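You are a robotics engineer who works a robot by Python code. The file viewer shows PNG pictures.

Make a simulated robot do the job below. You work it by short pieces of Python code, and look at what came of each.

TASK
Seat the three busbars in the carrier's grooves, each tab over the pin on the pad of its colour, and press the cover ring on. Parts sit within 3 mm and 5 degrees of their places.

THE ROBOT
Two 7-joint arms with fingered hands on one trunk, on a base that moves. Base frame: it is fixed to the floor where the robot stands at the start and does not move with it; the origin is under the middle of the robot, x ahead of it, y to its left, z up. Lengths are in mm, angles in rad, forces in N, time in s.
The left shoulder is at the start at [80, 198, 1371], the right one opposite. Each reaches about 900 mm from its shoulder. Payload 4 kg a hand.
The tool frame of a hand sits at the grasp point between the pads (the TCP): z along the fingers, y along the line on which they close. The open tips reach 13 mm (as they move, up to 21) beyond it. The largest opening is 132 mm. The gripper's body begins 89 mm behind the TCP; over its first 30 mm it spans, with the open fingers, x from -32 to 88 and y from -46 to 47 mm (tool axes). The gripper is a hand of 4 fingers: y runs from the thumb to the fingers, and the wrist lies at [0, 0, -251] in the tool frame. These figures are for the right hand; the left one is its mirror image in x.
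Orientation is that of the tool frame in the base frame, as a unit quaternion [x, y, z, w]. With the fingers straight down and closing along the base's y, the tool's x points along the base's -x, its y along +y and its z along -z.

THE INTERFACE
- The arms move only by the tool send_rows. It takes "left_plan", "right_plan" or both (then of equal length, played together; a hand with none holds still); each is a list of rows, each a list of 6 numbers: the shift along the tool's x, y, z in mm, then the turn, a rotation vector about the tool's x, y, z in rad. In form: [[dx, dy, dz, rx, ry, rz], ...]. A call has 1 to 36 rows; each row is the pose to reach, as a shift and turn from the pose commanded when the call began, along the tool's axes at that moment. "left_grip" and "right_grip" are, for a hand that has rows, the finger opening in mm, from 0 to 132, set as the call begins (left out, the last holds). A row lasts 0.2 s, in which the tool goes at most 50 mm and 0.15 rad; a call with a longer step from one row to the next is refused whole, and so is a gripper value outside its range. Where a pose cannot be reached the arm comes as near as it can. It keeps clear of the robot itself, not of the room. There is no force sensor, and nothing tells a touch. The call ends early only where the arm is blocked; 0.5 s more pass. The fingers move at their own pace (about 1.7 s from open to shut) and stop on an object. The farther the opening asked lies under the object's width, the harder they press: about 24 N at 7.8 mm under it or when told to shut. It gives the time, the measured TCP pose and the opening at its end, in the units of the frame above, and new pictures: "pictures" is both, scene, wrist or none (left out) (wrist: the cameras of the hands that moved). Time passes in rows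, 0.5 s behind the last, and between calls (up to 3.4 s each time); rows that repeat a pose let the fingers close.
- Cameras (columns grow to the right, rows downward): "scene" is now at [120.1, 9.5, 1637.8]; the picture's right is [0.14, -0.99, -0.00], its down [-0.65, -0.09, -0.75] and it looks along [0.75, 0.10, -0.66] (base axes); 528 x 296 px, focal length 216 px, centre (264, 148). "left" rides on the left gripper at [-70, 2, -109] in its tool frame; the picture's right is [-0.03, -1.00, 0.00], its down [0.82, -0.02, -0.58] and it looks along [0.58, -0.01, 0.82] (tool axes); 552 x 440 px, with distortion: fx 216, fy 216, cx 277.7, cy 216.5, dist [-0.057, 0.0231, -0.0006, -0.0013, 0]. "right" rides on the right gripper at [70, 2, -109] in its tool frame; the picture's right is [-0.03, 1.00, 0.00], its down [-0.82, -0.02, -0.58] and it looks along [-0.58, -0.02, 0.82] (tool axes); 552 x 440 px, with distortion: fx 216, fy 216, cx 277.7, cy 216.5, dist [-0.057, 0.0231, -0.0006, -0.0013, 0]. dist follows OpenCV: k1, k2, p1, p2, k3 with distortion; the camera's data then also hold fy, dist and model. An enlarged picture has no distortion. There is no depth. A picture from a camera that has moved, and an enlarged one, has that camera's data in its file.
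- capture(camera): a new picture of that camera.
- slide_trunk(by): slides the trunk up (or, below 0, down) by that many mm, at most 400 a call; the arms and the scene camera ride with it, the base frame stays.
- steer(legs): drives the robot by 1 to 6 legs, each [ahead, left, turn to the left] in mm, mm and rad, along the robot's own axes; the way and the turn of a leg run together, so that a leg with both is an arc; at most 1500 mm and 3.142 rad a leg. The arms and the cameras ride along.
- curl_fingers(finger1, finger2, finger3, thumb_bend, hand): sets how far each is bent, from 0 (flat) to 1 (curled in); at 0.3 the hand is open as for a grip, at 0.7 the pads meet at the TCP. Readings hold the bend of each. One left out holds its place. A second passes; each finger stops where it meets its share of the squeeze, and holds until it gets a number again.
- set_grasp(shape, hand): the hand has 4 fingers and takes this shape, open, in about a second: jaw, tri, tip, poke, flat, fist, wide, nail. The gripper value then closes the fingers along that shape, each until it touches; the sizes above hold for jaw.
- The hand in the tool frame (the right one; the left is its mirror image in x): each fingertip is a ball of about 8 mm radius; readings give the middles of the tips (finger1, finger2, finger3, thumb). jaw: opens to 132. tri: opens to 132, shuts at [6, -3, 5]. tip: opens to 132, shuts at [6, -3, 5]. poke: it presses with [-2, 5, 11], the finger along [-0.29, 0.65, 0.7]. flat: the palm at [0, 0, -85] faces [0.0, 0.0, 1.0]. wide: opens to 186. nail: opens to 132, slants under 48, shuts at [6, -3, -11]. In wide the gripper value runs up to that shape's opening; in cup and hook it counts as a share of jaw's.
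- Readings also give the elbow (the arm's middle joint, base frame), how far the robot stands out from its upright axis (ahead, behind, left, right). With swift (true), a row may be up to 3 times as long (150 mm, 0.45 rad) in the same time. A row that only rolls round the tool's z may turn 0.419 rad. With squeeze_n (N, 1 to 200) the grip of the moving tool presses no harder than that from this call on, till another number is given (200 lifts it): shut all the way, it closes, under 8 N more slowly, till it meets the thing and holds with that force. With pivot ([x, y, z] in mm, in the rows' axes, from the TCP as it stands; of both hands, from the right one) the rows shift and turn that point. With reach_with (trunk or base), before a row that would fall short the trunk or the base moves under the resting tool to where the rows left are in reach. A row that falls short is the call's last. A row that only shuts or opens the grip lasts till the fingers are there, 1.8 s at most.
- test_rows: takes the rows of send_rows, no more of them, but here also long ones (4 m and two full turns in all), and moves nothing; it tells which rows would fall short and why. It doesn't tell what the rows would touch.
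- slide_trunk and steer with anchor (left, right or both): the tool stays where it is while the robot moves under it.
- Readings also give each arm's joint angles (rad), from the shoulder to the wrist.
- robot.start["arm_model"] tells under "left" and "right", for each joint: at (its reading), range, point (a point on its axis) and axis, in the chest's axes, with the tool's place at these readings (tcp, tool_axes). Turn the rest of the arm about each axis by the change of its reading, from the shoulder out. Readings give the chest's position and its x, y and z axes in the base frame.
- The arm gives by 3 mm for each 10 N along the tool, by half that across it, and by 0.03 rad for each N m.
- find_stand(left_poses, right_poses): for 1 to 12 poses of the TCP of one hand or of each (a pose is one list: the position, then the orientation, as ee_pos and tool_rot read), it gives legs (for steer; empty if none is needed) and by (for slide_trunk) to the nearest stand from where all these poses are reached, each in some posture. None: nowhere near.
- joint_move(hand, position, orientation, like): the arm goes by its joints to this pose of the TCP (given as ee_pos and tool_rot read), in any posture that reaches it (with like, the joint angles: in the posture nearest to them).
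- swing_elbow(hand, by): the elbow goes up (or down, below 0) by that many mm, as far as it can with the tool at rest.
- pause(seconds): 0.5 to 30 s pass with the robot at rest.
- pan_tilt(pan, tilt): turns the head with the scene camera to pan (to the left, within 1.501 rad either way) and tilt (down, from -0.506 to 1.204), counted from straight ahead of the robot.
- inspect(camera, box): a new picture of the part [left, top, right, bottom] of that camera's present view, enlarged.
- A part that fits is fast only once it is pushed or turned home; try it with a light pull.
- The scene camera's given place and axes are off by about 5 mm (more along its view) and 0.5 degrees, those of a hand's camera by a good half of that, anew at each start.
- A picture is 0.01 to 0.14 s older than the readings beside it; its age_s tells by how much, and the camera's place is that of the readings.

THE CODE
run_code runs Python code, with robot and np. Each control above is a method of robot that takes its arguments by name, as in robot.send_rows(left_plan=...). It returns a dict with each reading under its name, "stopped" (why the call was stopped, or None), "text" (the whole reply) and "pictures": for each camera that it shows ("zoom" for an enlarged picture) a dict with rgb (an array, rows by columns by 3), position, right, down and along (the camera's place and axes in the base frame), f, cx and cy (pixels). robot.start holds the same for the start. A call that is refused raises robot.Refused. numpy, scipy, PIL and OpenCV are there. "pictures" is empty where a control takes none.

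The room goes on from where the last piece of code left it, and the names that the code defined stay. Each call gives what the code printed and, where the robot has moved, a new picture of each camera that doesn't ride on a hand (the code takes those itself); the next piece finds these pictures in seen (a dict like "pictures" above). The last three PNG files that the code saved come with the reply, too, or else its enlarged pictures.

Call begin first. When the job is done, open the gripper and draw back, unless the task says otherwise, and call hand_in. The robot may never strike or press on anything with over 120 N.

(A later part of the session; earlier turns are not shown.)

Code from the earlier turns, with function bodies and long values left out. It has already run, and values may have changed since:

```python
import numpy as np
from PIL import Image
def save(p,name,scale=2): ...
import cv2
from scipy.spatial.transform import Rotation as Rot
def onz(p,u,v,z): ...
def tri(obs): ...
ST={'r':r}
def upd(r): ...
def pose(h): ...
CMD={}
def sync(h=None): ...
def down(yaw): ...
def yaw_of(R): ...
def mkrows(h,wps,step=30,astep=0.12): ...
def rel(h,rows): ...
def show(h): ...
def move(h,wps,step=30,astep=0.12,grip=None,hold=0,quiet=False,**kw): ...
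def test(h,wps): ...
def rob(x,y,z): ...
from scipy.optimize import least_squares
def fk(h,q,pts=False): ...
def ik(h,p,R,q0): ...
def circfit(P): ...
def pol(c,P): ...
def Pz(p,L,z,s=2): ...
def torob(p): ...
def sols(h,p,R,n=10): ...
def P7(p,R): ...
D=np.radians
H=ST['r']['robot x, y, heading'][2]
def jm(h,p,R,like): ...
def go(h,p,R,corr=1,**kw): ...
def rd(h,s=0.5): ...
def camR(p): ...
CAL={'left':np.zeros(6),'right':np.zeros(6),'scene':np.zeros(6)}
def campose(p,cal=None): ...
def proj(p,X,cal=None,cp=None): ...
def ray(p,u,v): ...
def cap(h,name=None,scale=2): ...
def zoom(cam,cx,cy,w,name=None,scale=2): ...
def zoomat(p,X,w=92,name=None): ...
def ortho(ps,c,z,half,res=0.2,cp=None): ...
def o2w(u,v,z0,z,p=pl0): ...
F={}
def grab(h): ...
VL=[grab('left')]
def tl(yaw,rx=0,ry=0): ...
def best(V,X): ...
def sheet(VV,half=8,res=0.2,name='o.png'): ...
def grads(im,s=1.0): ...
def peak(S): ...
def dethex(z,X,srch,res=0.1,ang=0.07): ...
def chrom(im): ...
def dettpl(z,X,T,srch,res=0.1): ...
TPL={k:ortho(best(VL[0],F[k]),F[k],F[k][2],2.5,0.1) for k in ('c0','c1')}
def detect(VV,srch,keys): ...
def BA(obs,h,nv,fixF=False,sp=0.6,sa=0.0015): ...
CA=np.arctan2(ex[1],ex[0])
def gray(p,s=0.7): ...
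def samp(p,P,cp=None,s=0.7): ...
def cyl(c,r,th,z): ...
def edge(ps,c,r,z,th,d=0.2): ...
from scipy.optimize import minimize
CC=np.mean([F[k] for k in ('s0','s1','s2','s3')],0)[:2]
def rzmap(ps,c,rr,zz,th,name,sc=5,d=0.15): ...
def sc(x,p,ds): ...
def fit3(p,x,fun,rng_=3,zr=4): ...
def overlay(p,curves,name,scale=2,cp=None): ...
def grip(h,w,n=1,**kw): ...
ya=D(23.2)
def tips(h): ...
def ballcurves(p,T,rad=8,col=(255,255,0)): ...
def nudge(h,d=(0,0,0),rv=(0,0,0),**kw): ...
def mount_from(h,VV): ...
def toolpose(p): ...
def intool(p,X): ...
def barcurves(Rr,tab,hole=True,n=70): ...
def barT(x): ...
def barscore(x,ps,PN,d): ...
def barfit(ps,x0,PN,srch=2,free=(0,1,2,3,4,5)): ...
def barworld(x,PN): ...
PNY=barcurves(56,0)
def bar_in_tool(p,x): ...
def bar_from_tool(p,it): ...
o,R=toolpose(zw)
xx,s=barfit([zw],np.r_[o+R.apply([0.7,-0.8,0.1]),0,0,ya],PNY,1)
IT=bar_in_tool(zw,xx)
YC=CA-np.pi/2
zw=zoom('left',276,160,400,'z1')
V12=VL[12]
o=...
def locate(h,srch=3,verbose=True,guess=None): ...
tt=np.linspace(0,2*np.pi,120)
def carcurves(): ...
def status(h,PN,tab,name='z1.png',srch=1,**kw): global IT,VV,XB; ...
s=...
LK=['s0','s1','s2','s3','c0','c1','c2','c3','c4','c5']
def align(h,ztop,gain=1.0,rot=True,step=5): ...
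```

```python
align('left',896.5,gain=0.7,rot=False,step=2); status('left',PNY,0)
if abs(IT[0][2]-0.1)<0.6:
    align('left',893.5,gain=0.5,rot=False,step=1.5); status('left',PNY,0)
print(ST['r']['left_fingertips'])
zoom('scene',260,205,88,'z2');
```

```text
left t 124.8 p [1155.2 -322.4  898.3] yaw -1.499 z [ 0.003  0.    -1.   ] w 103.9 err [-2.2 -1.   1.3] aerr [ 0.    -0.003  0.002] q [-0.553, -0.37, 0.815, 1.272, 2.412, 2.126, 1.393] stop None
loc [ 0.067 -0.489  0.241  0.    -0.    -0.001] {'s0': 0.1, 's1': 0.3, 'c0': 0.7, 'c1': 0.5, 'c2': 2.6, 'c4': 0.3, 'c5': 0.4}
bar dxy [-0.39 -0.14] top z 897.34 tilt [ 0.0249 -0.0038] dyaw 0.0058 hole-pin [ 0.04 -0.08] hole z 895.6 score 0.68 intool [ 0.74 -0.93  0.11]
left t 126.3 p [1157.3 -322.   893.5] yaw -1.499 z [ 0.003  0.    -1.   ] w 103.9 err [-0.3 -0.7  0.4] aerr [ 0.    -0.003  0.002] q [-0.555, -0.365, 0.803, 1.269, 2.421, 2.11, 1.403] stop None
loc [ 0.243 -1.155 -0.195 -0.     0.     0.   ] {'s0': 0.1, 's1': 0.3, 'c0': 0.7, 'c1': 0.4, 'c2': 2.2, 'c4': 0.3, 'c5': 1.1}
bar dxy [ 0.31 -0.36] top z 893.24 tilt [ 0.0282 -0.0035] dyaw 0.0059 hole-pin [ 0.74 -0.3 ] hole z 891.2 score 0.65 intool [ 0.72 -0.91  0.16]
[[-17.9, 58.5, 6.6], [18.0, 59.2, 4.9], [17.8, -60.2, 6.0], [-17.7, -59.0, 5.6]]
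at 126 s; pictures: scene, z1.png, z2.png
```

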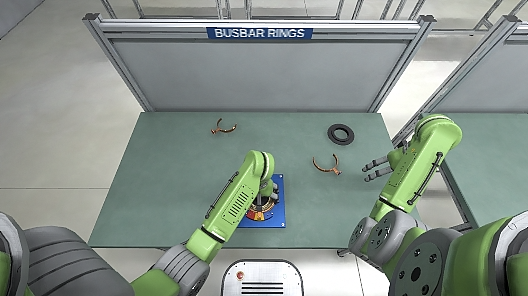

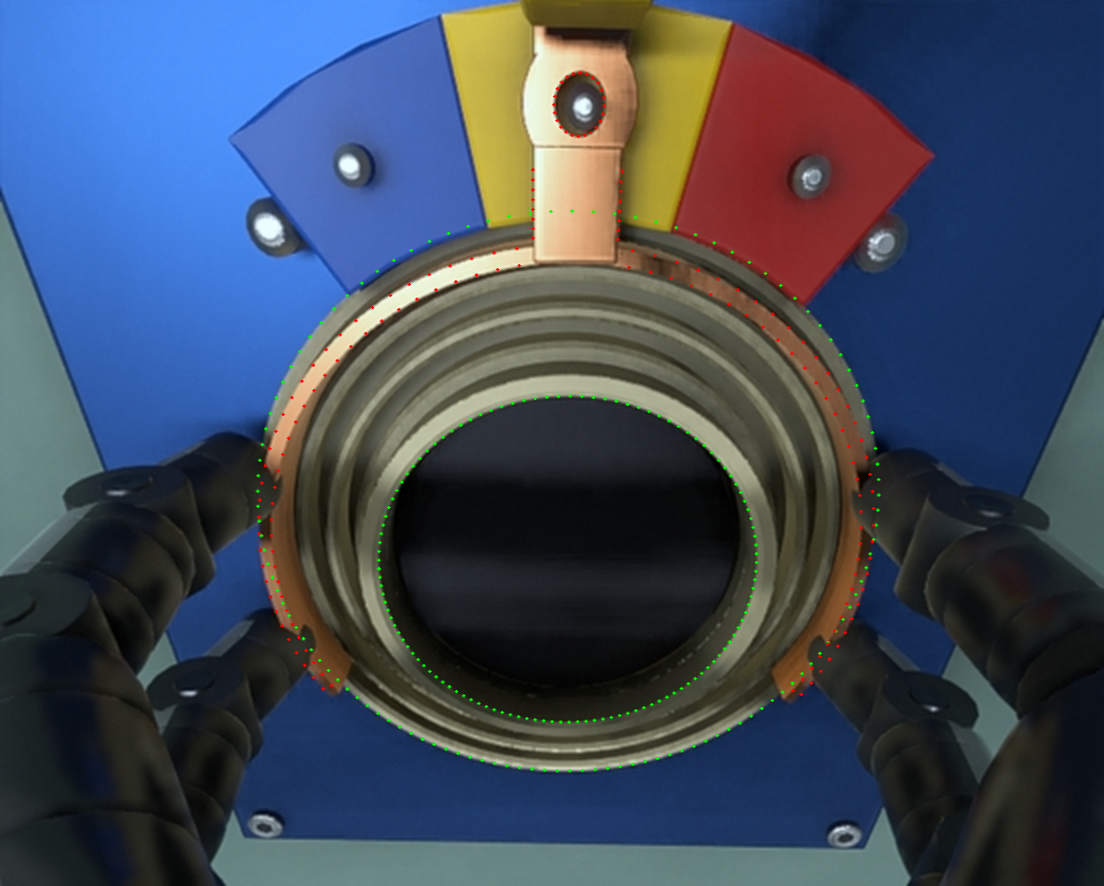

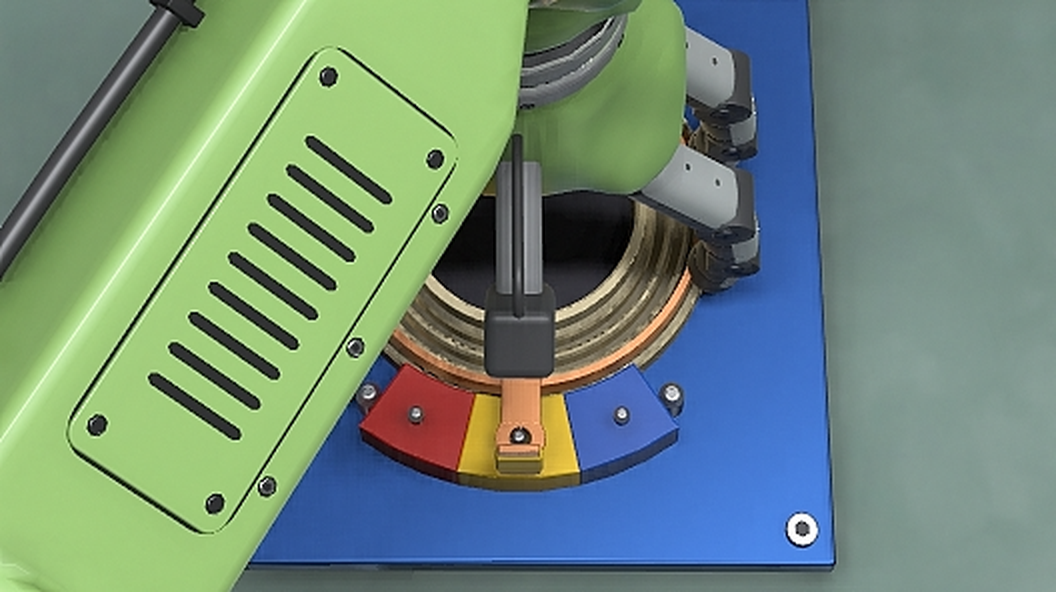

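```python
nudge('left',(-0.2,0.1,-2),step=1,hold=2); status('left',PNY,0); print(ST['r']['left_fingertips'])
grip('left',125); status('left',PNY,0,'z2.png')
```

```text
left t 127.8 p [1156.3 -322.5  892.8] yaw -1.499 z [ 0.003  0.    -1.   ] w 103.9 err [-1.1 -1.3  1.7] aerr [ 0.    -0.003  0.002] q [-0.553, -0.363, 0.799, 1.269, 2.424, 2.105, 1.405] stop None
loc [ 0.418 -0.124 -0.671  0.001 -0.001 -0.   ] {'s0': 0.4, 's1': 0.5, 'c0': 0.3, 'c1': 0.2, 'c4': 0.8, 'c5': 0.8}
bar dxy [-0.02 -0.31] top z 892.04 tilt [0.0247 0.0011] dyaw 0.0001 hole-pin [-0.01 -0.28] hole z 890.2 score 0.64 intool [ 0.71 -0.77  0.09]
[[-17.9, 58.5, 6.6], [18.0, 59.2, 4.9], [17.8, -60.2, 6.0], [-17.7, -59.0, 5.6]]
grip 125 -> 126.6 [[-17.8, 70.2, 5.3], [18.5, 70.6, 5.8], [18.2, -70.6, 5.6], [-18.6, -70.4, 6.4]] [0.32, 0.32, 0.32, 0.32] p [1156.3, -322.6, 892.5] None
loc [ 0.385 -0.164 -0.698  0.001 -0.    -0.   ] {'s0': 0.5, 's1': 0.5, 'c0': 0.4, 'c1': 0.3, 'c4': 0.9, 'c5': 0.9}
bar dxy [-0.   -0.33] top z 890.59 tilt [0.0072 0.0014] dyaw 0.0043 hole-pin [ 0.31 -0.3 ] hole z 890.1 score 0.69 intool [ 0.72 -0.78  1.25]
at 129 s; pictures: scene, z1.png, z2.png
```

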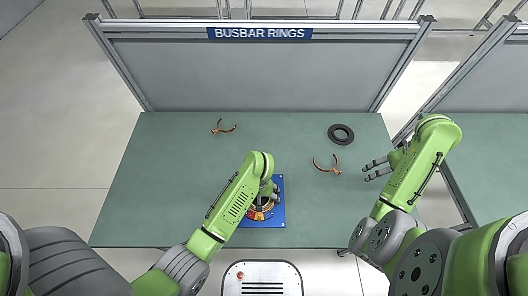

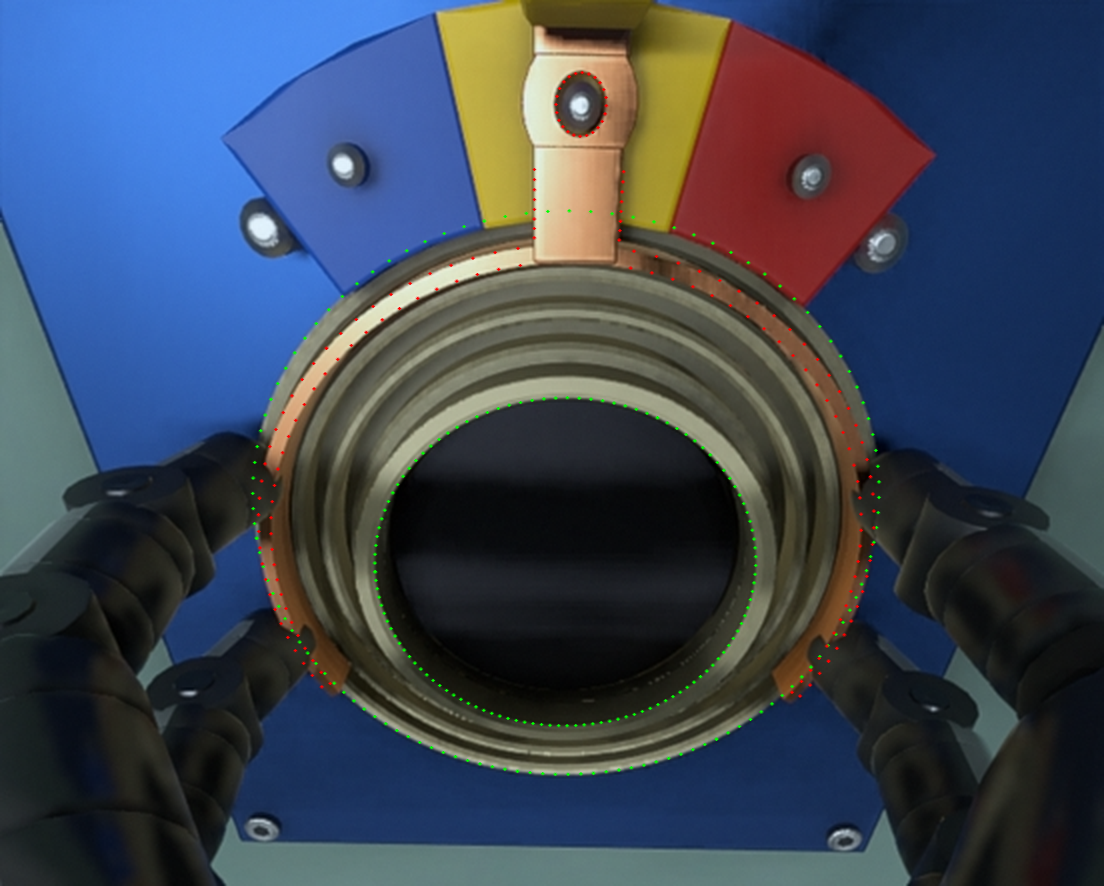

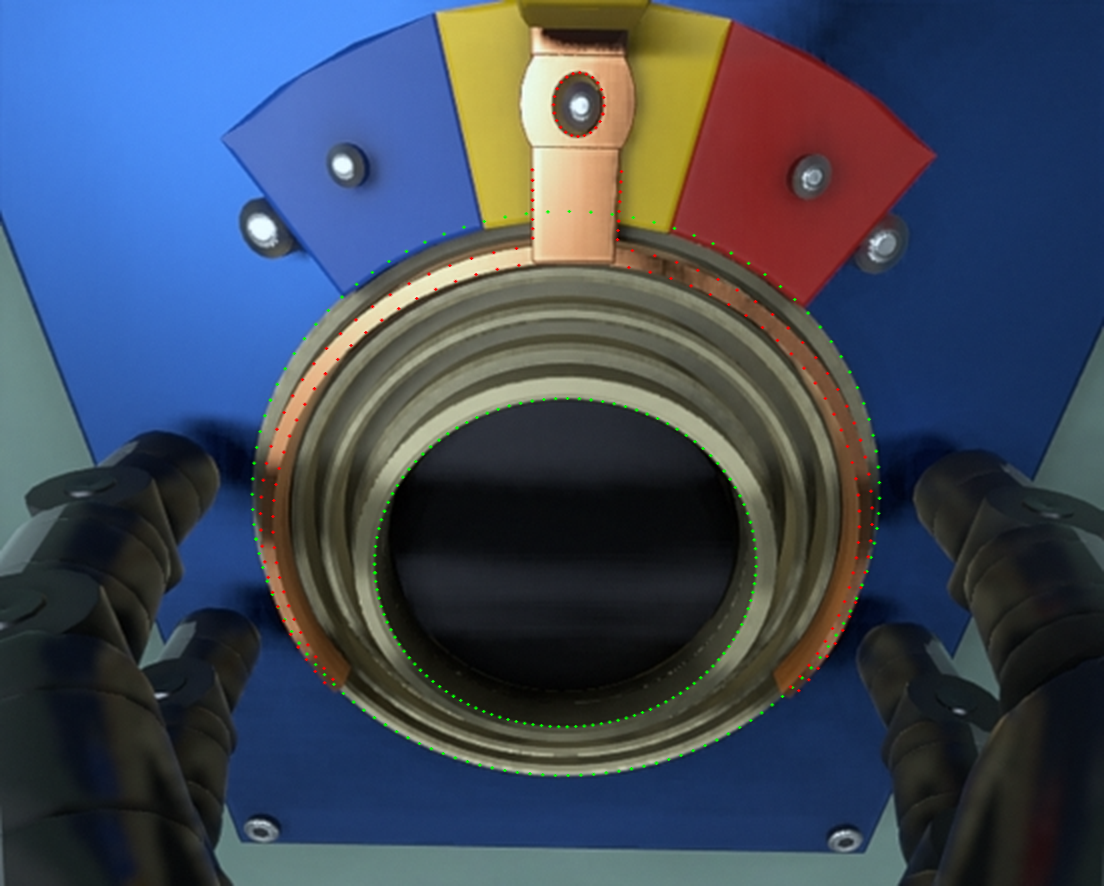

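```python
nudge('left',(0,0,65),step=10)
go('left',rob(400,330,970),down(D(-70)),corr=0)
zoom('scene',260,203,88,'z1')
r=upd(robot.swing_elbow(hand='right',by=100)); sync('right'); show('right'); print(r['right_elbow'],r['text'].splitlines()[-1])
```

```text
left t 131.2 p [1156.5 -321.9  956.2] yaw -1.499 z [ 0.001 -0.001 -1.   ] w 126.5 err [-0.9 -0.7  0.1] aerr [-0.001 -0.001  0.002] q [-0.553, -0.457, 1.033, 1.265, 2.285, 2.328, 1.265] stop None
left t 134.0 p [ 839.  -328.8  972.8] yaw -1.225 z [ 0.    -0.003 -1.   ] w 126.6 err [ 0.1 -1.3  2.8] aerr [-0.003 -0.    -0.004] q [0.394, -0.571, 1.206, 1.206, 2.278, 2.332, 0.586] stop None
right t 134.4 p [1596.8 -240.2  998.4] yaw 1.649 z [ 0.032  0.047 -0.998] w 131.6 err [0. 0. 0.] aerr [0. 0. 0.] q [0.593, 0.524, -0.482, 2.08, 1.82, 2.882, -0.346] stop None
[1449.3, -494.6, 1119.4] head pan, tilt: [0.002, 1.002]
at 134 s; pictures: scene, z1.png
```

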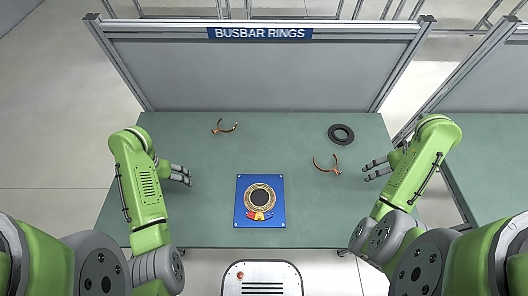

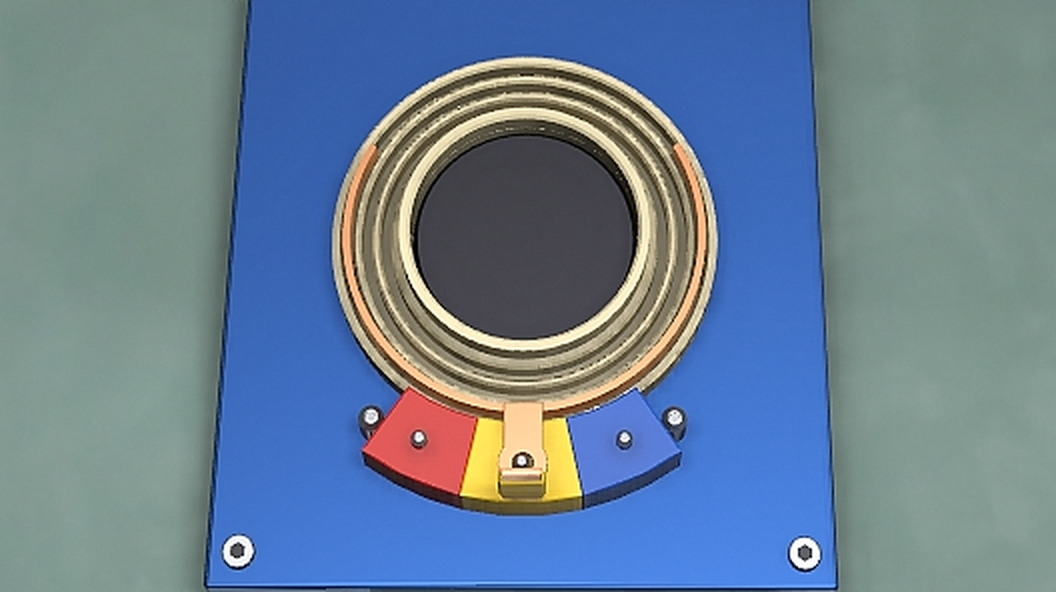

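```python
go('right',rob(530,-380,950),down(H),corr=0,step=20)
r=upd(robot.swing_elbow(hand='right',by=100)); sync('right'); show('right'); print(r['right_elbow'],r['text'].splitlines()[-1])
```

```text
right t 137.0 p [1536.8 -143.3  950.4] yaw 1.640 z [ 0.004  0.002 -1.   ] w 131.6 err [-0.1  0.5  0.4] aerr [ 0.002 -0.004 -0.003] q [0.387, 0.639, -0.363, 1.599, 2.239, 2.386, 0.284] stop None
right t 139.6 p [1537.1 -142.9  950.3] yaw 1.640 z [ 0.004 -0.001 -1.   ] w 131.6 err [0. 0. 0.] aerr [0. 0. 0.] q [0.387, 0.672, -0.421, 1.62, 2.244, 2.379, 0.29] stop None
[1441.1, -433.5, 1148.6] head pan, tilt: [0.002, 1.002]
at 140 s; pictures: scene
```

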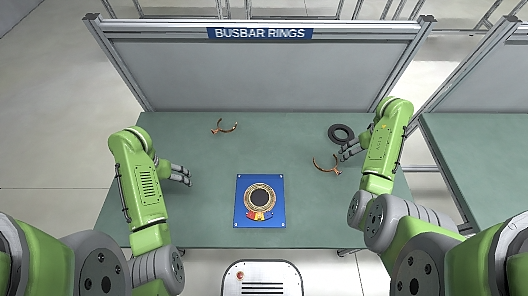

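```python
YR=YC+np.pi
test('right',[((1400,-300,960),down(YR)),(np.r_[CC,960],down(YR))])
sync('right'); move('right',[((1400,-300,960),down(YR)),(np.r_[CC+[0,-10],955],down(YR))],step=22)
pr_=cap('right','r')
```

```text
every row is in reach
right fingertips at the last pose, as now bent (base frame): [[1083.0, -348.0, 957.0], [1081.0, -312.0, 958.0], [1228.0, -300.0, 957.0], [1231.0, -336.0, 957.0]]
right t 145.0 p [1156.7 -333.1  957.4] yaw 1.649 z [-0.003  0.006 -1.   ] w 131.6 err [ 0.9 -1.9  2.4] aerr [0.006 0.003 0.002] q [-0.63, 0.251, -0.318, 2.119, 1.902, 2.798, 0.958] stop None
at 145 s; pictures: scene, r.png
```

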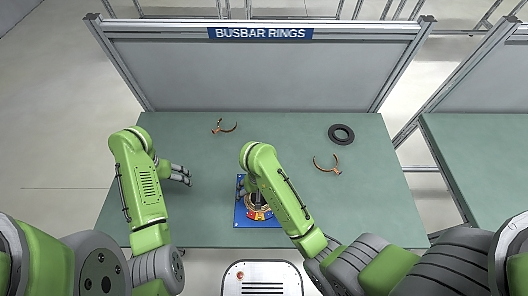

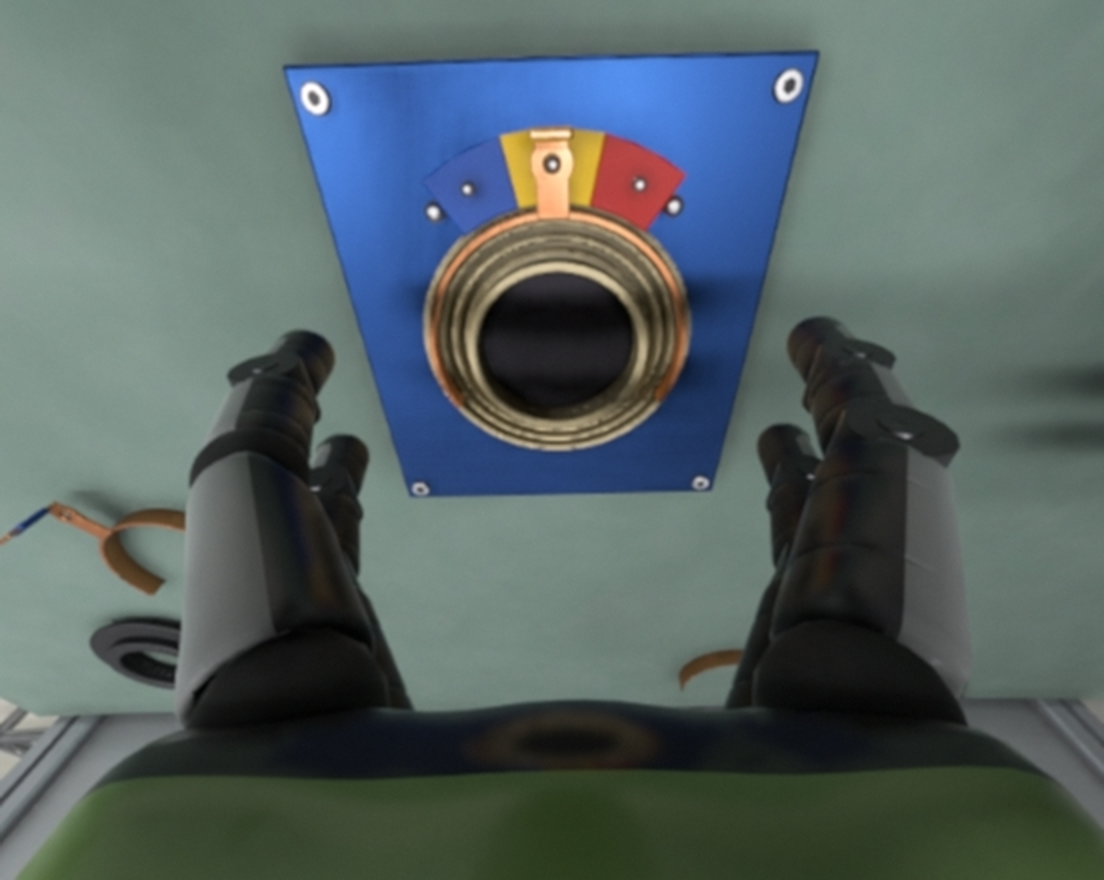

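```python
r=upd(robot.swing_elbow(hand='right',by=60)); sync('right'); show('right'); print(r['right_elbow'])
VR=[locate('right',srch=6)]
for p,R in [((1155,-340,950),tl(YR+0.5)),((1155,-340,950),tl(YR-0.5)),((1155,-345,950),tl(YR,0,-0.25)),((1156,-322,935),tl(YR))]:
    go('right',p,R,corr=0); VR.append(locate('right',srch=6))
for V in VR:
    p=V['p']; R=camR(p); o,R2=p['fix']; print((R.T@(o-p['position'])).round(2),cv2.Rodrigues(R.T@R2)[0].ravel().round(4))
```

```text
right t 147.2 p [1156.9 -333.3  957.3] yaw 1.649 z [-0.003  0.008 -1.   ] w 131.6 err [0. 0. 0.] aerr [0. 0. 0.] q [-0.63, 0.33, -0.48, 2.192, 1.932, 2.765, 0.988] stop None
[1347.5, -557.6, 1101.0]
loc [ 1.694 -1.132  3.564  0.002  0.004 -0.001] {'s0': 0.2, 's1': 0.4, 's2': 0.5, 's3': 0.3, 'c0': 0.6, 'c1': 0.7, 'c2': 1.1, 'c3': 0.4, 'c4': 0.5, 'c5': 0.5}
right t 148.6 p [1154.2 -340.   951.9] yaw 2.152 z [ 0.005 -0.007 -1.   ] w 131.6 err [-0.8  0.   1.9] aerr [-0.007 -0.005  0.005] q [-0.648, 0.323, -0.48, 2.178, 1.958, 2.74, 0.525] stop None
loc [ 1.803  1.03   4.067 -0.002  0.002 -0.001] {'s0': 0.4, 's3': 0.8, 'c0': 0.2, 'c1': 0.8, 'c2': 0.8, 'c3': 0.5, 'c5': 0.5}
right t 150.8 p [1154.4 -338.6  948.6] yaw 1.143 z [-0.004 -0.    -1.   ] w 131.6 err [-0.6  1.4 -1.4] aerr [-0.     0.004 -0.003] q [-0.642, 0.241, -0.328, 2.112, 1.981, 2.717, 1.552] stop None
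loc [ 1.685 -2.08   2.435  0.003  0.002 -0.001] {'s1': 0.6, 's2': 0.4, 'c0': 0.3, 'c1': 0.5, 'c2': 1.0, 'c3': 0.7, 'c5': 1.0}
right t 152.4 p [1155.8 -346.1  950.4] yaw 1.649 z [-0.018  0.252 -0.968] w 131.6 err [ 0.8 -1.1  0.4] aerr [ 0.006 -0.001  0.002] q [-0.784, 0.065, -0.295, 2.25, 2.107, 2.316, 1.435] stop None
loc [ 3.13  -0.505  3.983  0.002  0.007 -0.   ] {'s0': 0.6, 's1': 0.5, 's2': 0.7, 's3': 0.5, 'c5': 2.7}
right t 153.6 p [1156.5 -322.8  934.5] yaw 1.643 z [-0.005 -0.006 -1.   ] w 131.6 err [ 0.5 -0.8 -0.5] aerr [-0.006  0.005 -0.004] q [-0.607, 0.257, -0.314, 2.03, 2.089, 2.594, 1.124] stop None
loc [ 1.696 -1.095  3.668  0.     0.004 -0.   ] {'s0': 0.2, 's1': 0.3, 's2': 0.3, 's3': 0.4, 'c0': 0.1, 'c1': 0.8, 'c2': 1.1, 'c3': 0.6, 'c4': 0.3, 'c5': 0.7}
[-1.62  1.08 -3.61] [-0.0021  0.0022  0.0033]
[-2.07  2.27 -3.38] [0.0004 0.0016 0.0019]
[-2.42  0.48 -2.65] [-0.0016  0.0026  0.0024]
[-3.08  2.62 -3.1 ] [-0.0023  0.0041  0.005 ]
[-1.63  1.16 -3.68] [-0.0006  0.0034  0.0024]
at 154 s; pictures: scene, 346_zoom.png, 347_zoom.png, 348_zoom.png
```

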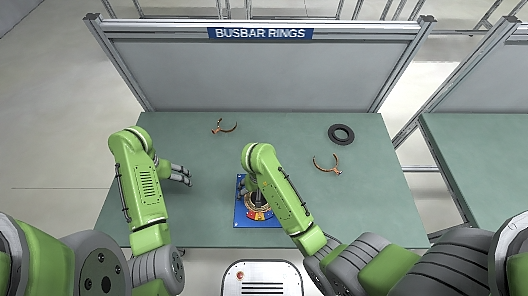

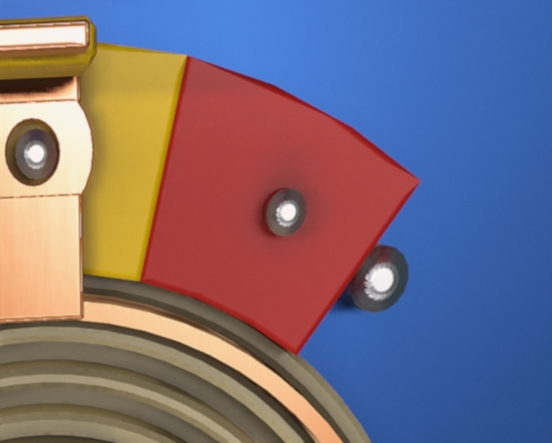

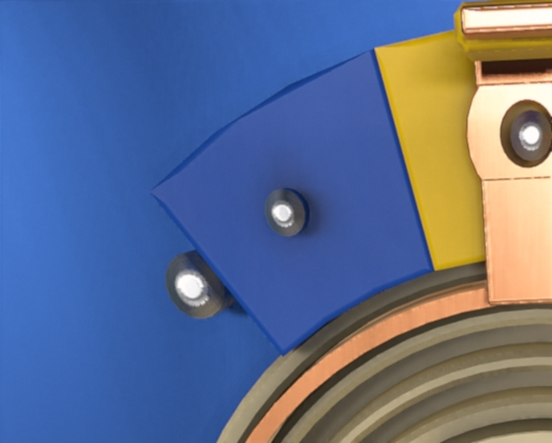

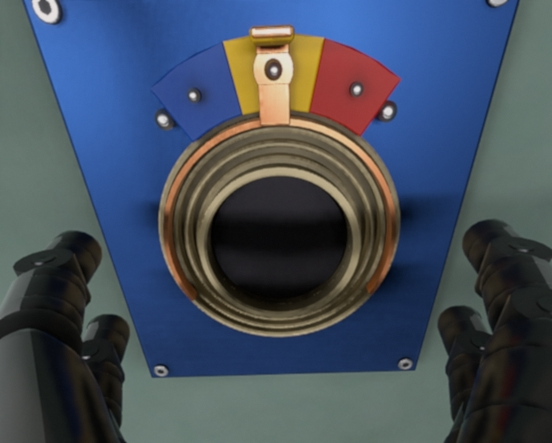

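```python
CAL['right']=np.mean([np.r_[camR(V['p']).T@(V['p']['fix'][0]-V['p']['position']),cv2.Rodrigues(camR(V['p']).T@V['p']['fix'][1])[0].ravel()] for V in [VR[i] for i in (0,1,2,4)]],0); print(CAL['right'])
mount_from('right',VR)
nudge('right',(0,0,15))
sync('right'); move('right',[((1400,-250,950),down(YR)),((1421,-135,940),down(D(102)))],step=22)
pr_=cap('right'); zw=zoom('right',276,160,340,'z1')
Image.fromarray(ortho([pr_,zw],(1421,-135),877.6,100,0.2)).save('o.png')
```

```text
[-1.9360804   1.24822673 -3.32939969 -0.00097903  0.00245092  0.0025282 ]
[  70.07612986    2.64162642 -108.20847715] [0.49773534 0.48992947 0.75467534]
right t 154.3 p [1156.9 -324.1  949.8] yaw 1.643 z [-0.006 -0.003 -1.   ] w 131.6 err [ 0.9 -2.1 -0.2] aerr [-0.003  0.006 -0.004] q [-0.607, 0.264, -0.307, 2.063, 1.986, 2.712, 1.023] stop None
right t 158.9 p [1419.7 -133.   941.3] yaw 1.783 z [ 0.004  0.002 -1.   ] w 131.6 err [-1.3  2.   1.3] aerr [ 0.002 -0.004  0.003] q [0.143, 0.555, -0.274, 1.585, 2.248, 2.372, 0.398] stop None
at 159 s; pictures: scene, z1.png, o.png
```

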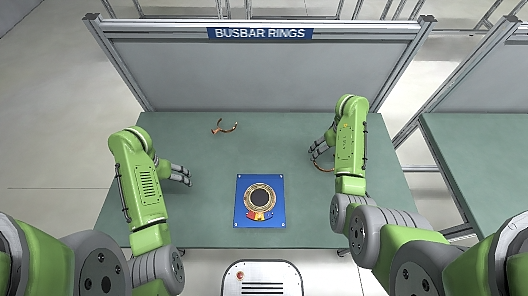

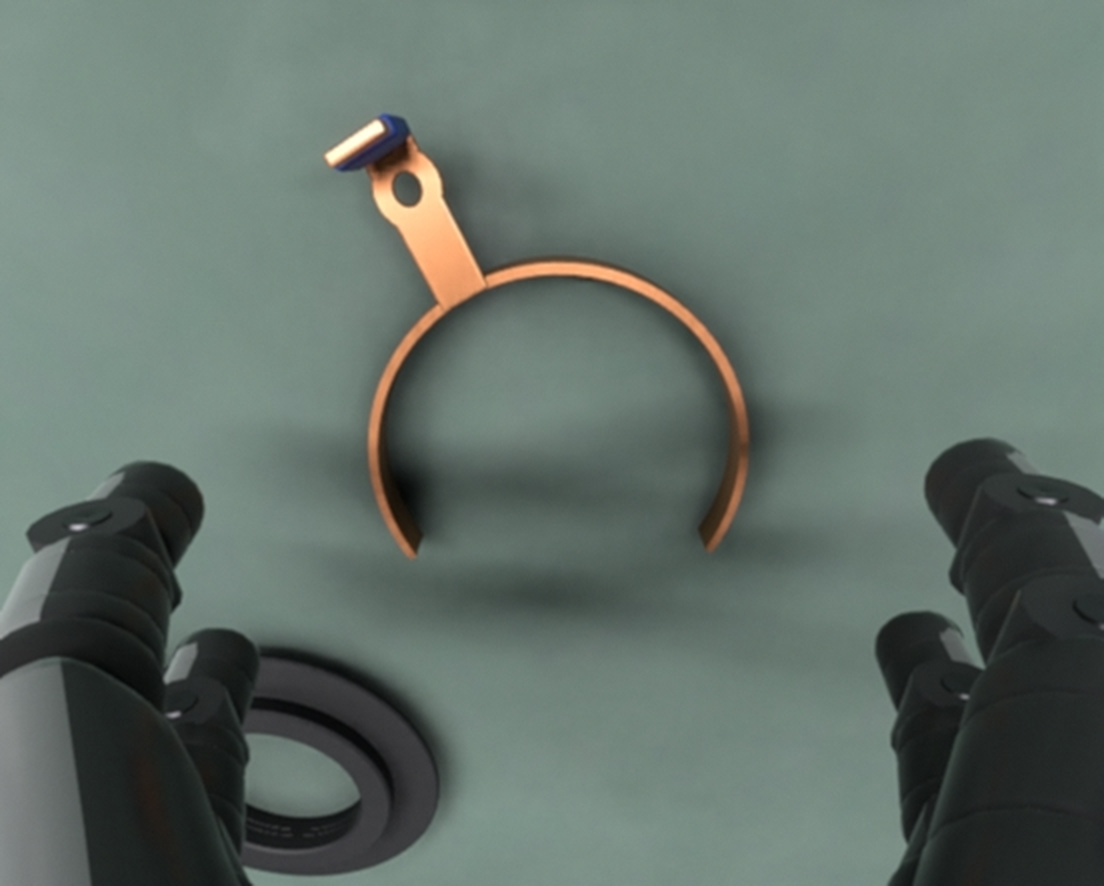

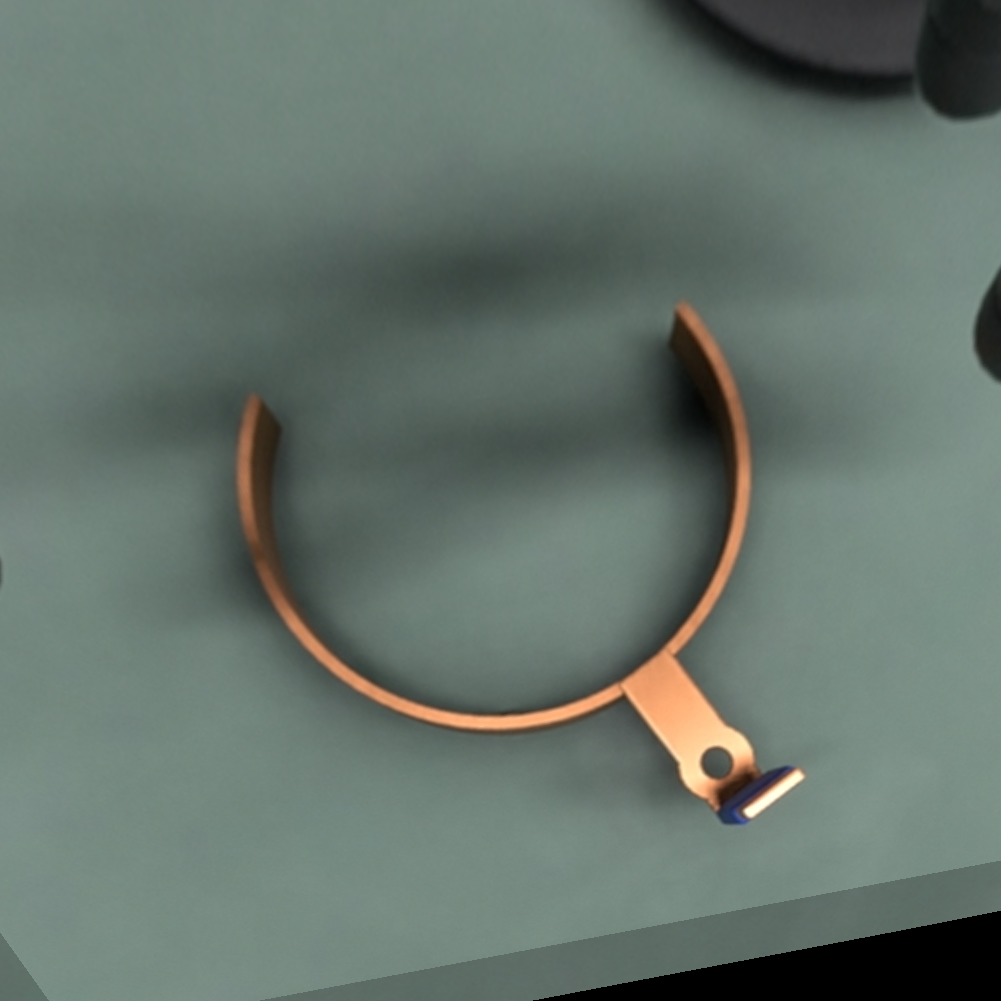

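```python
TB=D(25); PNB=barcurves(50,TB)
XBl,s=barfit([zw],np.r_[1419.8,-129.6,877.6,0,0,D(-77.5)],PNB,2,free=(0,1,2,5)); print(XBl.round(3),s)
go('right',np.r_[XBl[:2],900],down(XBl[5]+np.pi),corr=0,grip=116,step=12)
def look(h,x0,PN,srch=1,free=(0,1,2,5),name=None):
    zw=zoom(h,276,160,340); x,s=barfit([zw],x0,PN,srch,free); it=bar_in_tool(zw,x)
    print('cmd z %.1f'%CMD[h][0][2],'fit',x.round(3),'score %.2f'%s,'in tool',it[0].round(2),'tipz',[t[2] for t in ST['r'][h+'_fingertips']])
    if name: overlay(zw,[(barworld(x,PN),(255,0,0))],name)
    return x,it,zw
x,it,zw=look('right',XBl,PNB)
p,R=pose('right'); d=R.apply(it[0]); nudge('right',(d[0],d[1],-(it[0][2]-2)),step=6,hold=1)
x,it,zw=look('right',XBl,PNB,name='z1.png')
```

```text
[1419.704 -129.457  877.49     0.       0.      -1.358] 0.737983763217926
right t 160.2 p [1419.2 -130.4  897.9] yaw 1.783 z [ 0.002 -0.001 -1.   ] w 111.6 err [-0.5 -0.9 -2.1] aerr [-0.001 -0.002  0.   ] q [0.143, 0.56, -0.295, 1.466, 2.395, 2.147, 0.546] stop None
cmd z 900.0 fit [1419.937 -129.889  876.817    0.       0.      -1.358] score 0.74 in tool [ 0.36  0.39 21.39] tipz [6.3, 5.5, 5.5, 6.3]
right t 161.2 p [1420.3 -132.1  878.4] yaw 1.781 z [ 0.002 -0.001 -1.   ] w 114.1 err [ 0.9 -2.2 -2.2] aerr [-0.001 -0.002 -0.003] q [0.143, 0.562, -0.305, 1.412, 2.449, 2.051, 0.602] stop None
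cmd z 880.6 fit [1419.741 -130.016  877.638    0.       0.      -1.361] score 0.72 in tool [-0.8  -0.01  1.32] tipz [4.8, 5.1, 4.5, 5.2]
at 161 s; pictures: scene, z1.png
```

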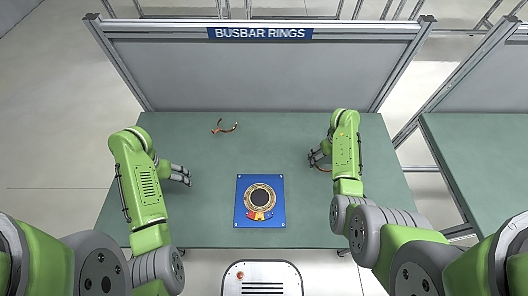

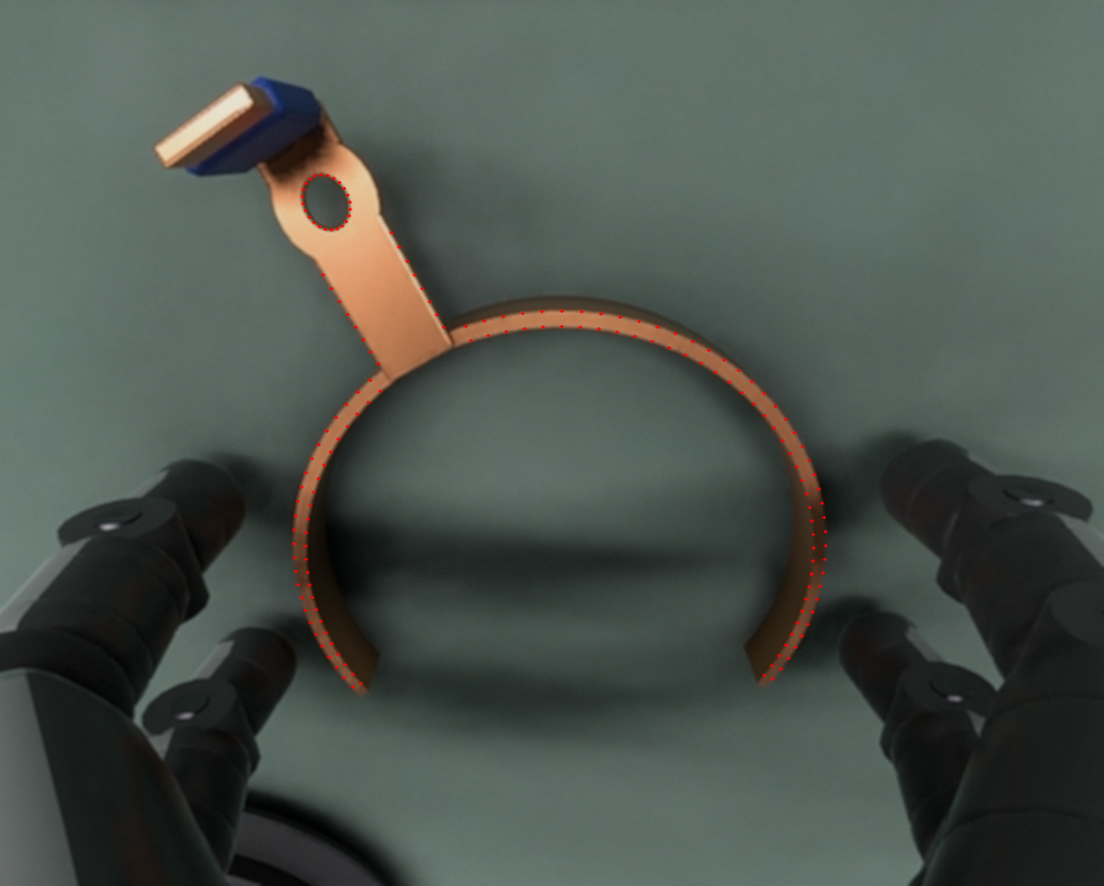

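```python
def touch(h,x0,PN,n=8):
    _,it,_=look(h,x0,PN,0); a=it[0][2]-CMD[h][0][2]
    for i in range(n):
        nudge(h,(0,0,-1.5),hold=1,quiet=True); _,it,_=look(h,x0,PN,1)
        if it[0][2]-CMD[h][0][2]-a>1.6: break
    return it
it=touch('right',x,PNB)
```

```text
cmd z 880.6 fit [1419.748 -130.021  877.655    0.       0.      -1.361] score 0.76 in tool [-0.8  -0.02  1.31] tipz [4.8, 5.1, 4.5, 5.2]
cmd z 879.1 fit [1420.36  -130.228  876.311    0.       0.      -1.358] score 0.73 in tool [-0.64  0.02 -0.34] tipz [4.8, 5.1, 4.5, 5.2]
cmd z 877.6 fit [1421.177 -128.911  876.534    0.       0.      -1.361] score 0.75 in tool [-0.49 -0.02 -1.08] tipz [4.8, 5.1, 4.5, 5.2]
cmd z 876.1 fit [1421.158 -130.415  877.498    0.       0.      -1.361] score 0.75 in tool [ 0.47 -0.1  -3.12] tipz [4.8, 5.1, 4.5, 5.2]
cmd z 874.6 fit [1418.438 -130.278  877.473    0.       0.      -1.36 ] score 0.77 in tool [-0.43 -0.2  -3.66] tipz [4.8, 5.1, 4.5, 5.2]
cmd z 873.1 fit [1419.545 -129.887  878.679    0.       0.      -1.361] score 0.76 in tool [-0.29 -0.27 -4.34] tipz [4.8, 5.1, 4.5, 5.2]
at 164 s; pictures: scene, 366_zoom.png, 368_zoom.png, 370_zoom.png
```

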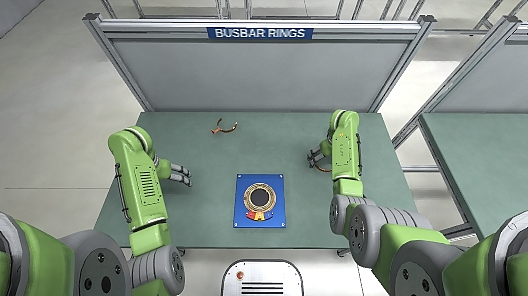

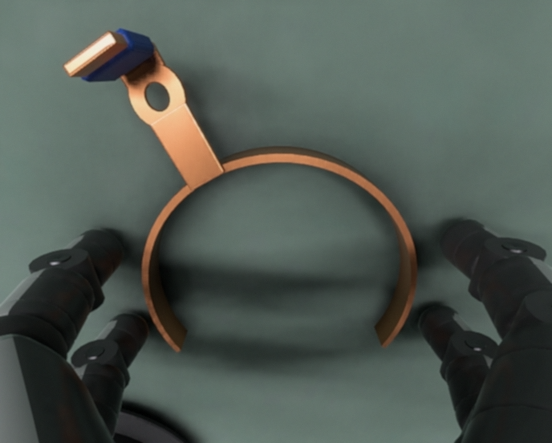

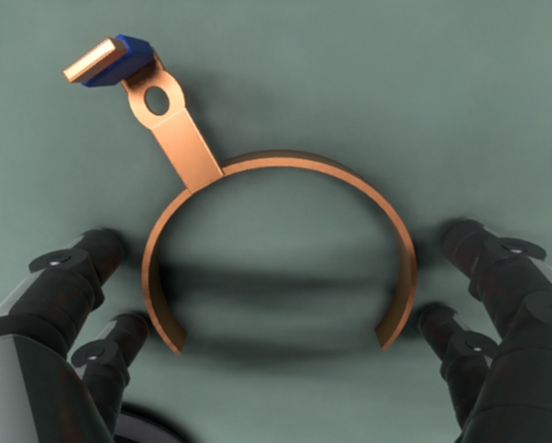

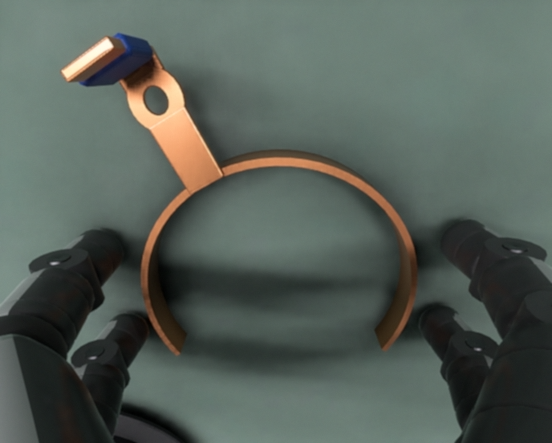

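```python
nudge('right',(0,0,9.3),hold=2)
x,it,zw=look('right',x,PNB)
for i in range(2):
    if abs(it[0][2]-3.2)>0.4:
        nudge('right',(0,0,3.2-it[0][2]),hold=2); x,it,zw=look('right',x,PNB)
grip('right',106)
grip('right',0,squeeze_n=16)
ALL=(0,1,2,3,4,5)
x,it,zw=look('right',x,PNB,free=ALL)
nudge('right',(0,0,5),step=2.5,hold=2)
x,it,zw=look('right',bar_from_tool(zoom('right',276,160,340),it),PNB,free=ALL,name='z1.png')
```

```text
right t 164.5 p [1418.7 -132.2  881.9] yaw 1.783 z [ 0.004  0.002 -1.   ] w 114.1 err [-0.7 -2.3 -0.5] aerr [ 0.002 -0.004  0.   ] q [0.14, 0.555, -0.298, 1.422, 2.442, 2.065, 0.597] stop None
cmd z 882.4 fit [1419.239 -130.72   876.754    0.       0.      -1.36 ] score 0.74 in tool [-0.56 -1.25  4.4 ] tipz [4.8, 5.1, 4.5, 5.2]
right t 165.2 p [1418.3 -130.9  879.9] yaw 1.783 z [ 0.004 -0.001 -1.   ] w 114.1 err [-1.1 -1.  -1.3] aerr [-0.001 -0.004  0.   ] q [0.14, 0.557, -0.3, 1.417, 2.445, 2.058, 0.6] stop None
cmd z 881.2 fit [1419.012 -129.742  876.84     0.       0.      -1.36 ] score 0.75 in tool [-0.47 -1.2   3.09] tipz [4.8, 5.1, 4.5, 5.2]
grip 106 -> 101.6 [[17.8, 61.2, 4.5], [-18.1, 61.2, 5.2], [-18.2, -60.9, 4.7], [18.1, -61.4, 4.5]] [0.38, 0.38, 0.38, 0.4] p [1418.3, -130.8, 879.9] None
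grip 0 -> 91.2 [[18.0, 51.5, 5.1], [-18.3, 52.5, 5.1], [-17.6, -54.2, 5.1], [19.1, -54.6, 6.0]] [0.43, 0.43, 0.42, 0.42] p [1419.3, -130.9, 880.6] None
cmd z 881.2 fit [1418.633 -131.537  878.076   -0.007   -0.002   -1.33 ] score 0.68 in tool [0.94 0.12 3.69] tipz [5.1, 5.1, 5.1, 6.0]
right t 168.7 p [1418.2 -130.1  887.3] yaw 1.783 z [ 0.003  0.    -1.   ] w 13.6 err [-1.2 -0.2  1.1] aerr [ 0.    -0.003  0.   ] q [0.141, 0.559, -0.295, 1.426, 2.433, 2.082, 0.585] stop None
cmd z 886.2 fit [1420.38  -132.416  882.812   -0.013    0.01    -1.328] score 0.08 in tool [ 2.33 -0.87  3.83] tipz [4.2, 3.8, 4.4, 4.7]
at 169 s; pictures: scene, z1.png
```

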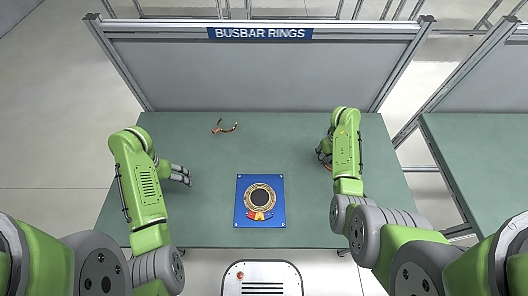

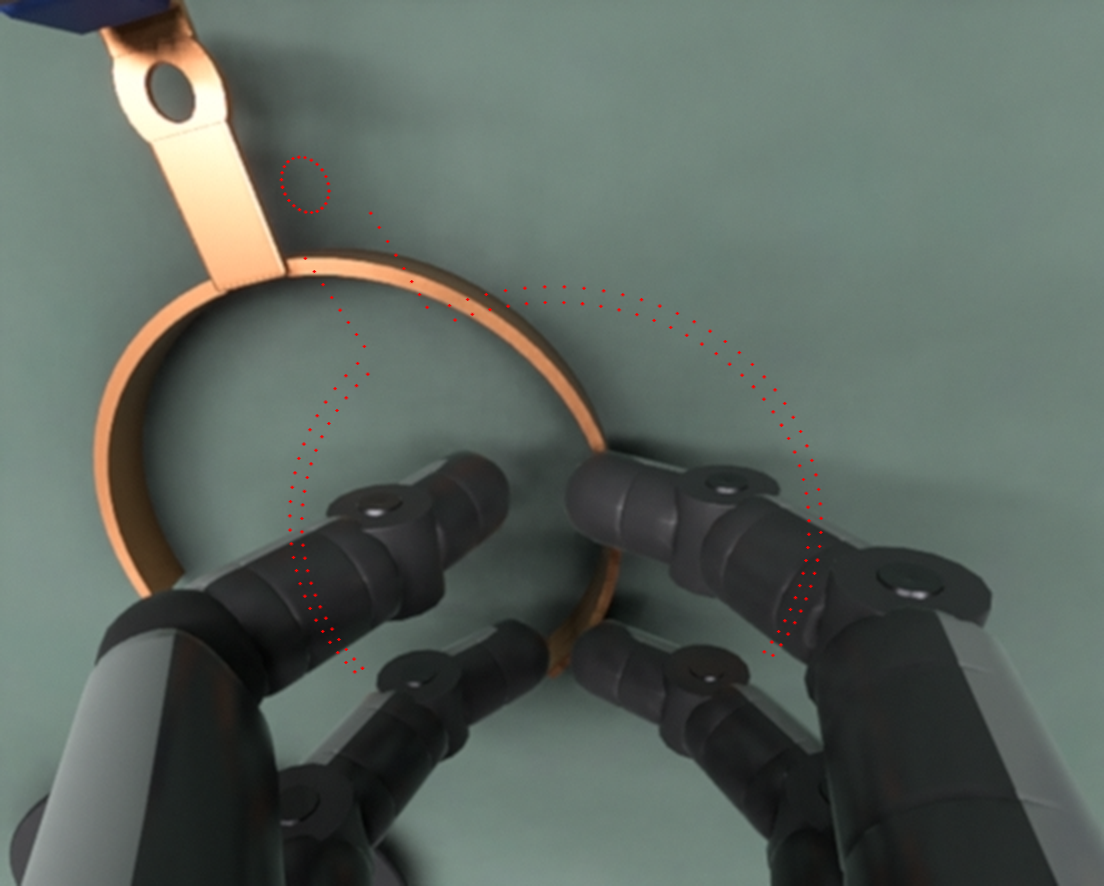

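```python
nudge('right',(0,0,25),step=6)
grip('right',120)
pr_=cap('right'); zw=zoom('right',276,160,400,'z1')
Image.fromarray(ortho([pr_,zw],(1450,-135),877.6,100,0.2)).save('o.png')
```

```text
right t 170.3 p [1419.5 -130.5  909.9] yaw 1.781 z [ 0.001  0.002 -1.   ] w 0.1 err [ 0.1 -0.6 -1.3] aerr [ 0.002 -0.001 -0.003] q [0.141, 0.55, -0.269, 1.487, 2.36, 2.206, 0.511] stop None
grip 120 -> 120.9 [[18.0, 68.5, 6.1], [-17.6, 66.7, 5.0], [-18.0, -68.3, 5.9], [18.9, -68.2, 5.0]] [0.34, 0.34, 0.34, 0.33] p [1419.3, -130.7, 910.1] None
at 172 s; pictures: scene, z1.png, o.png
```

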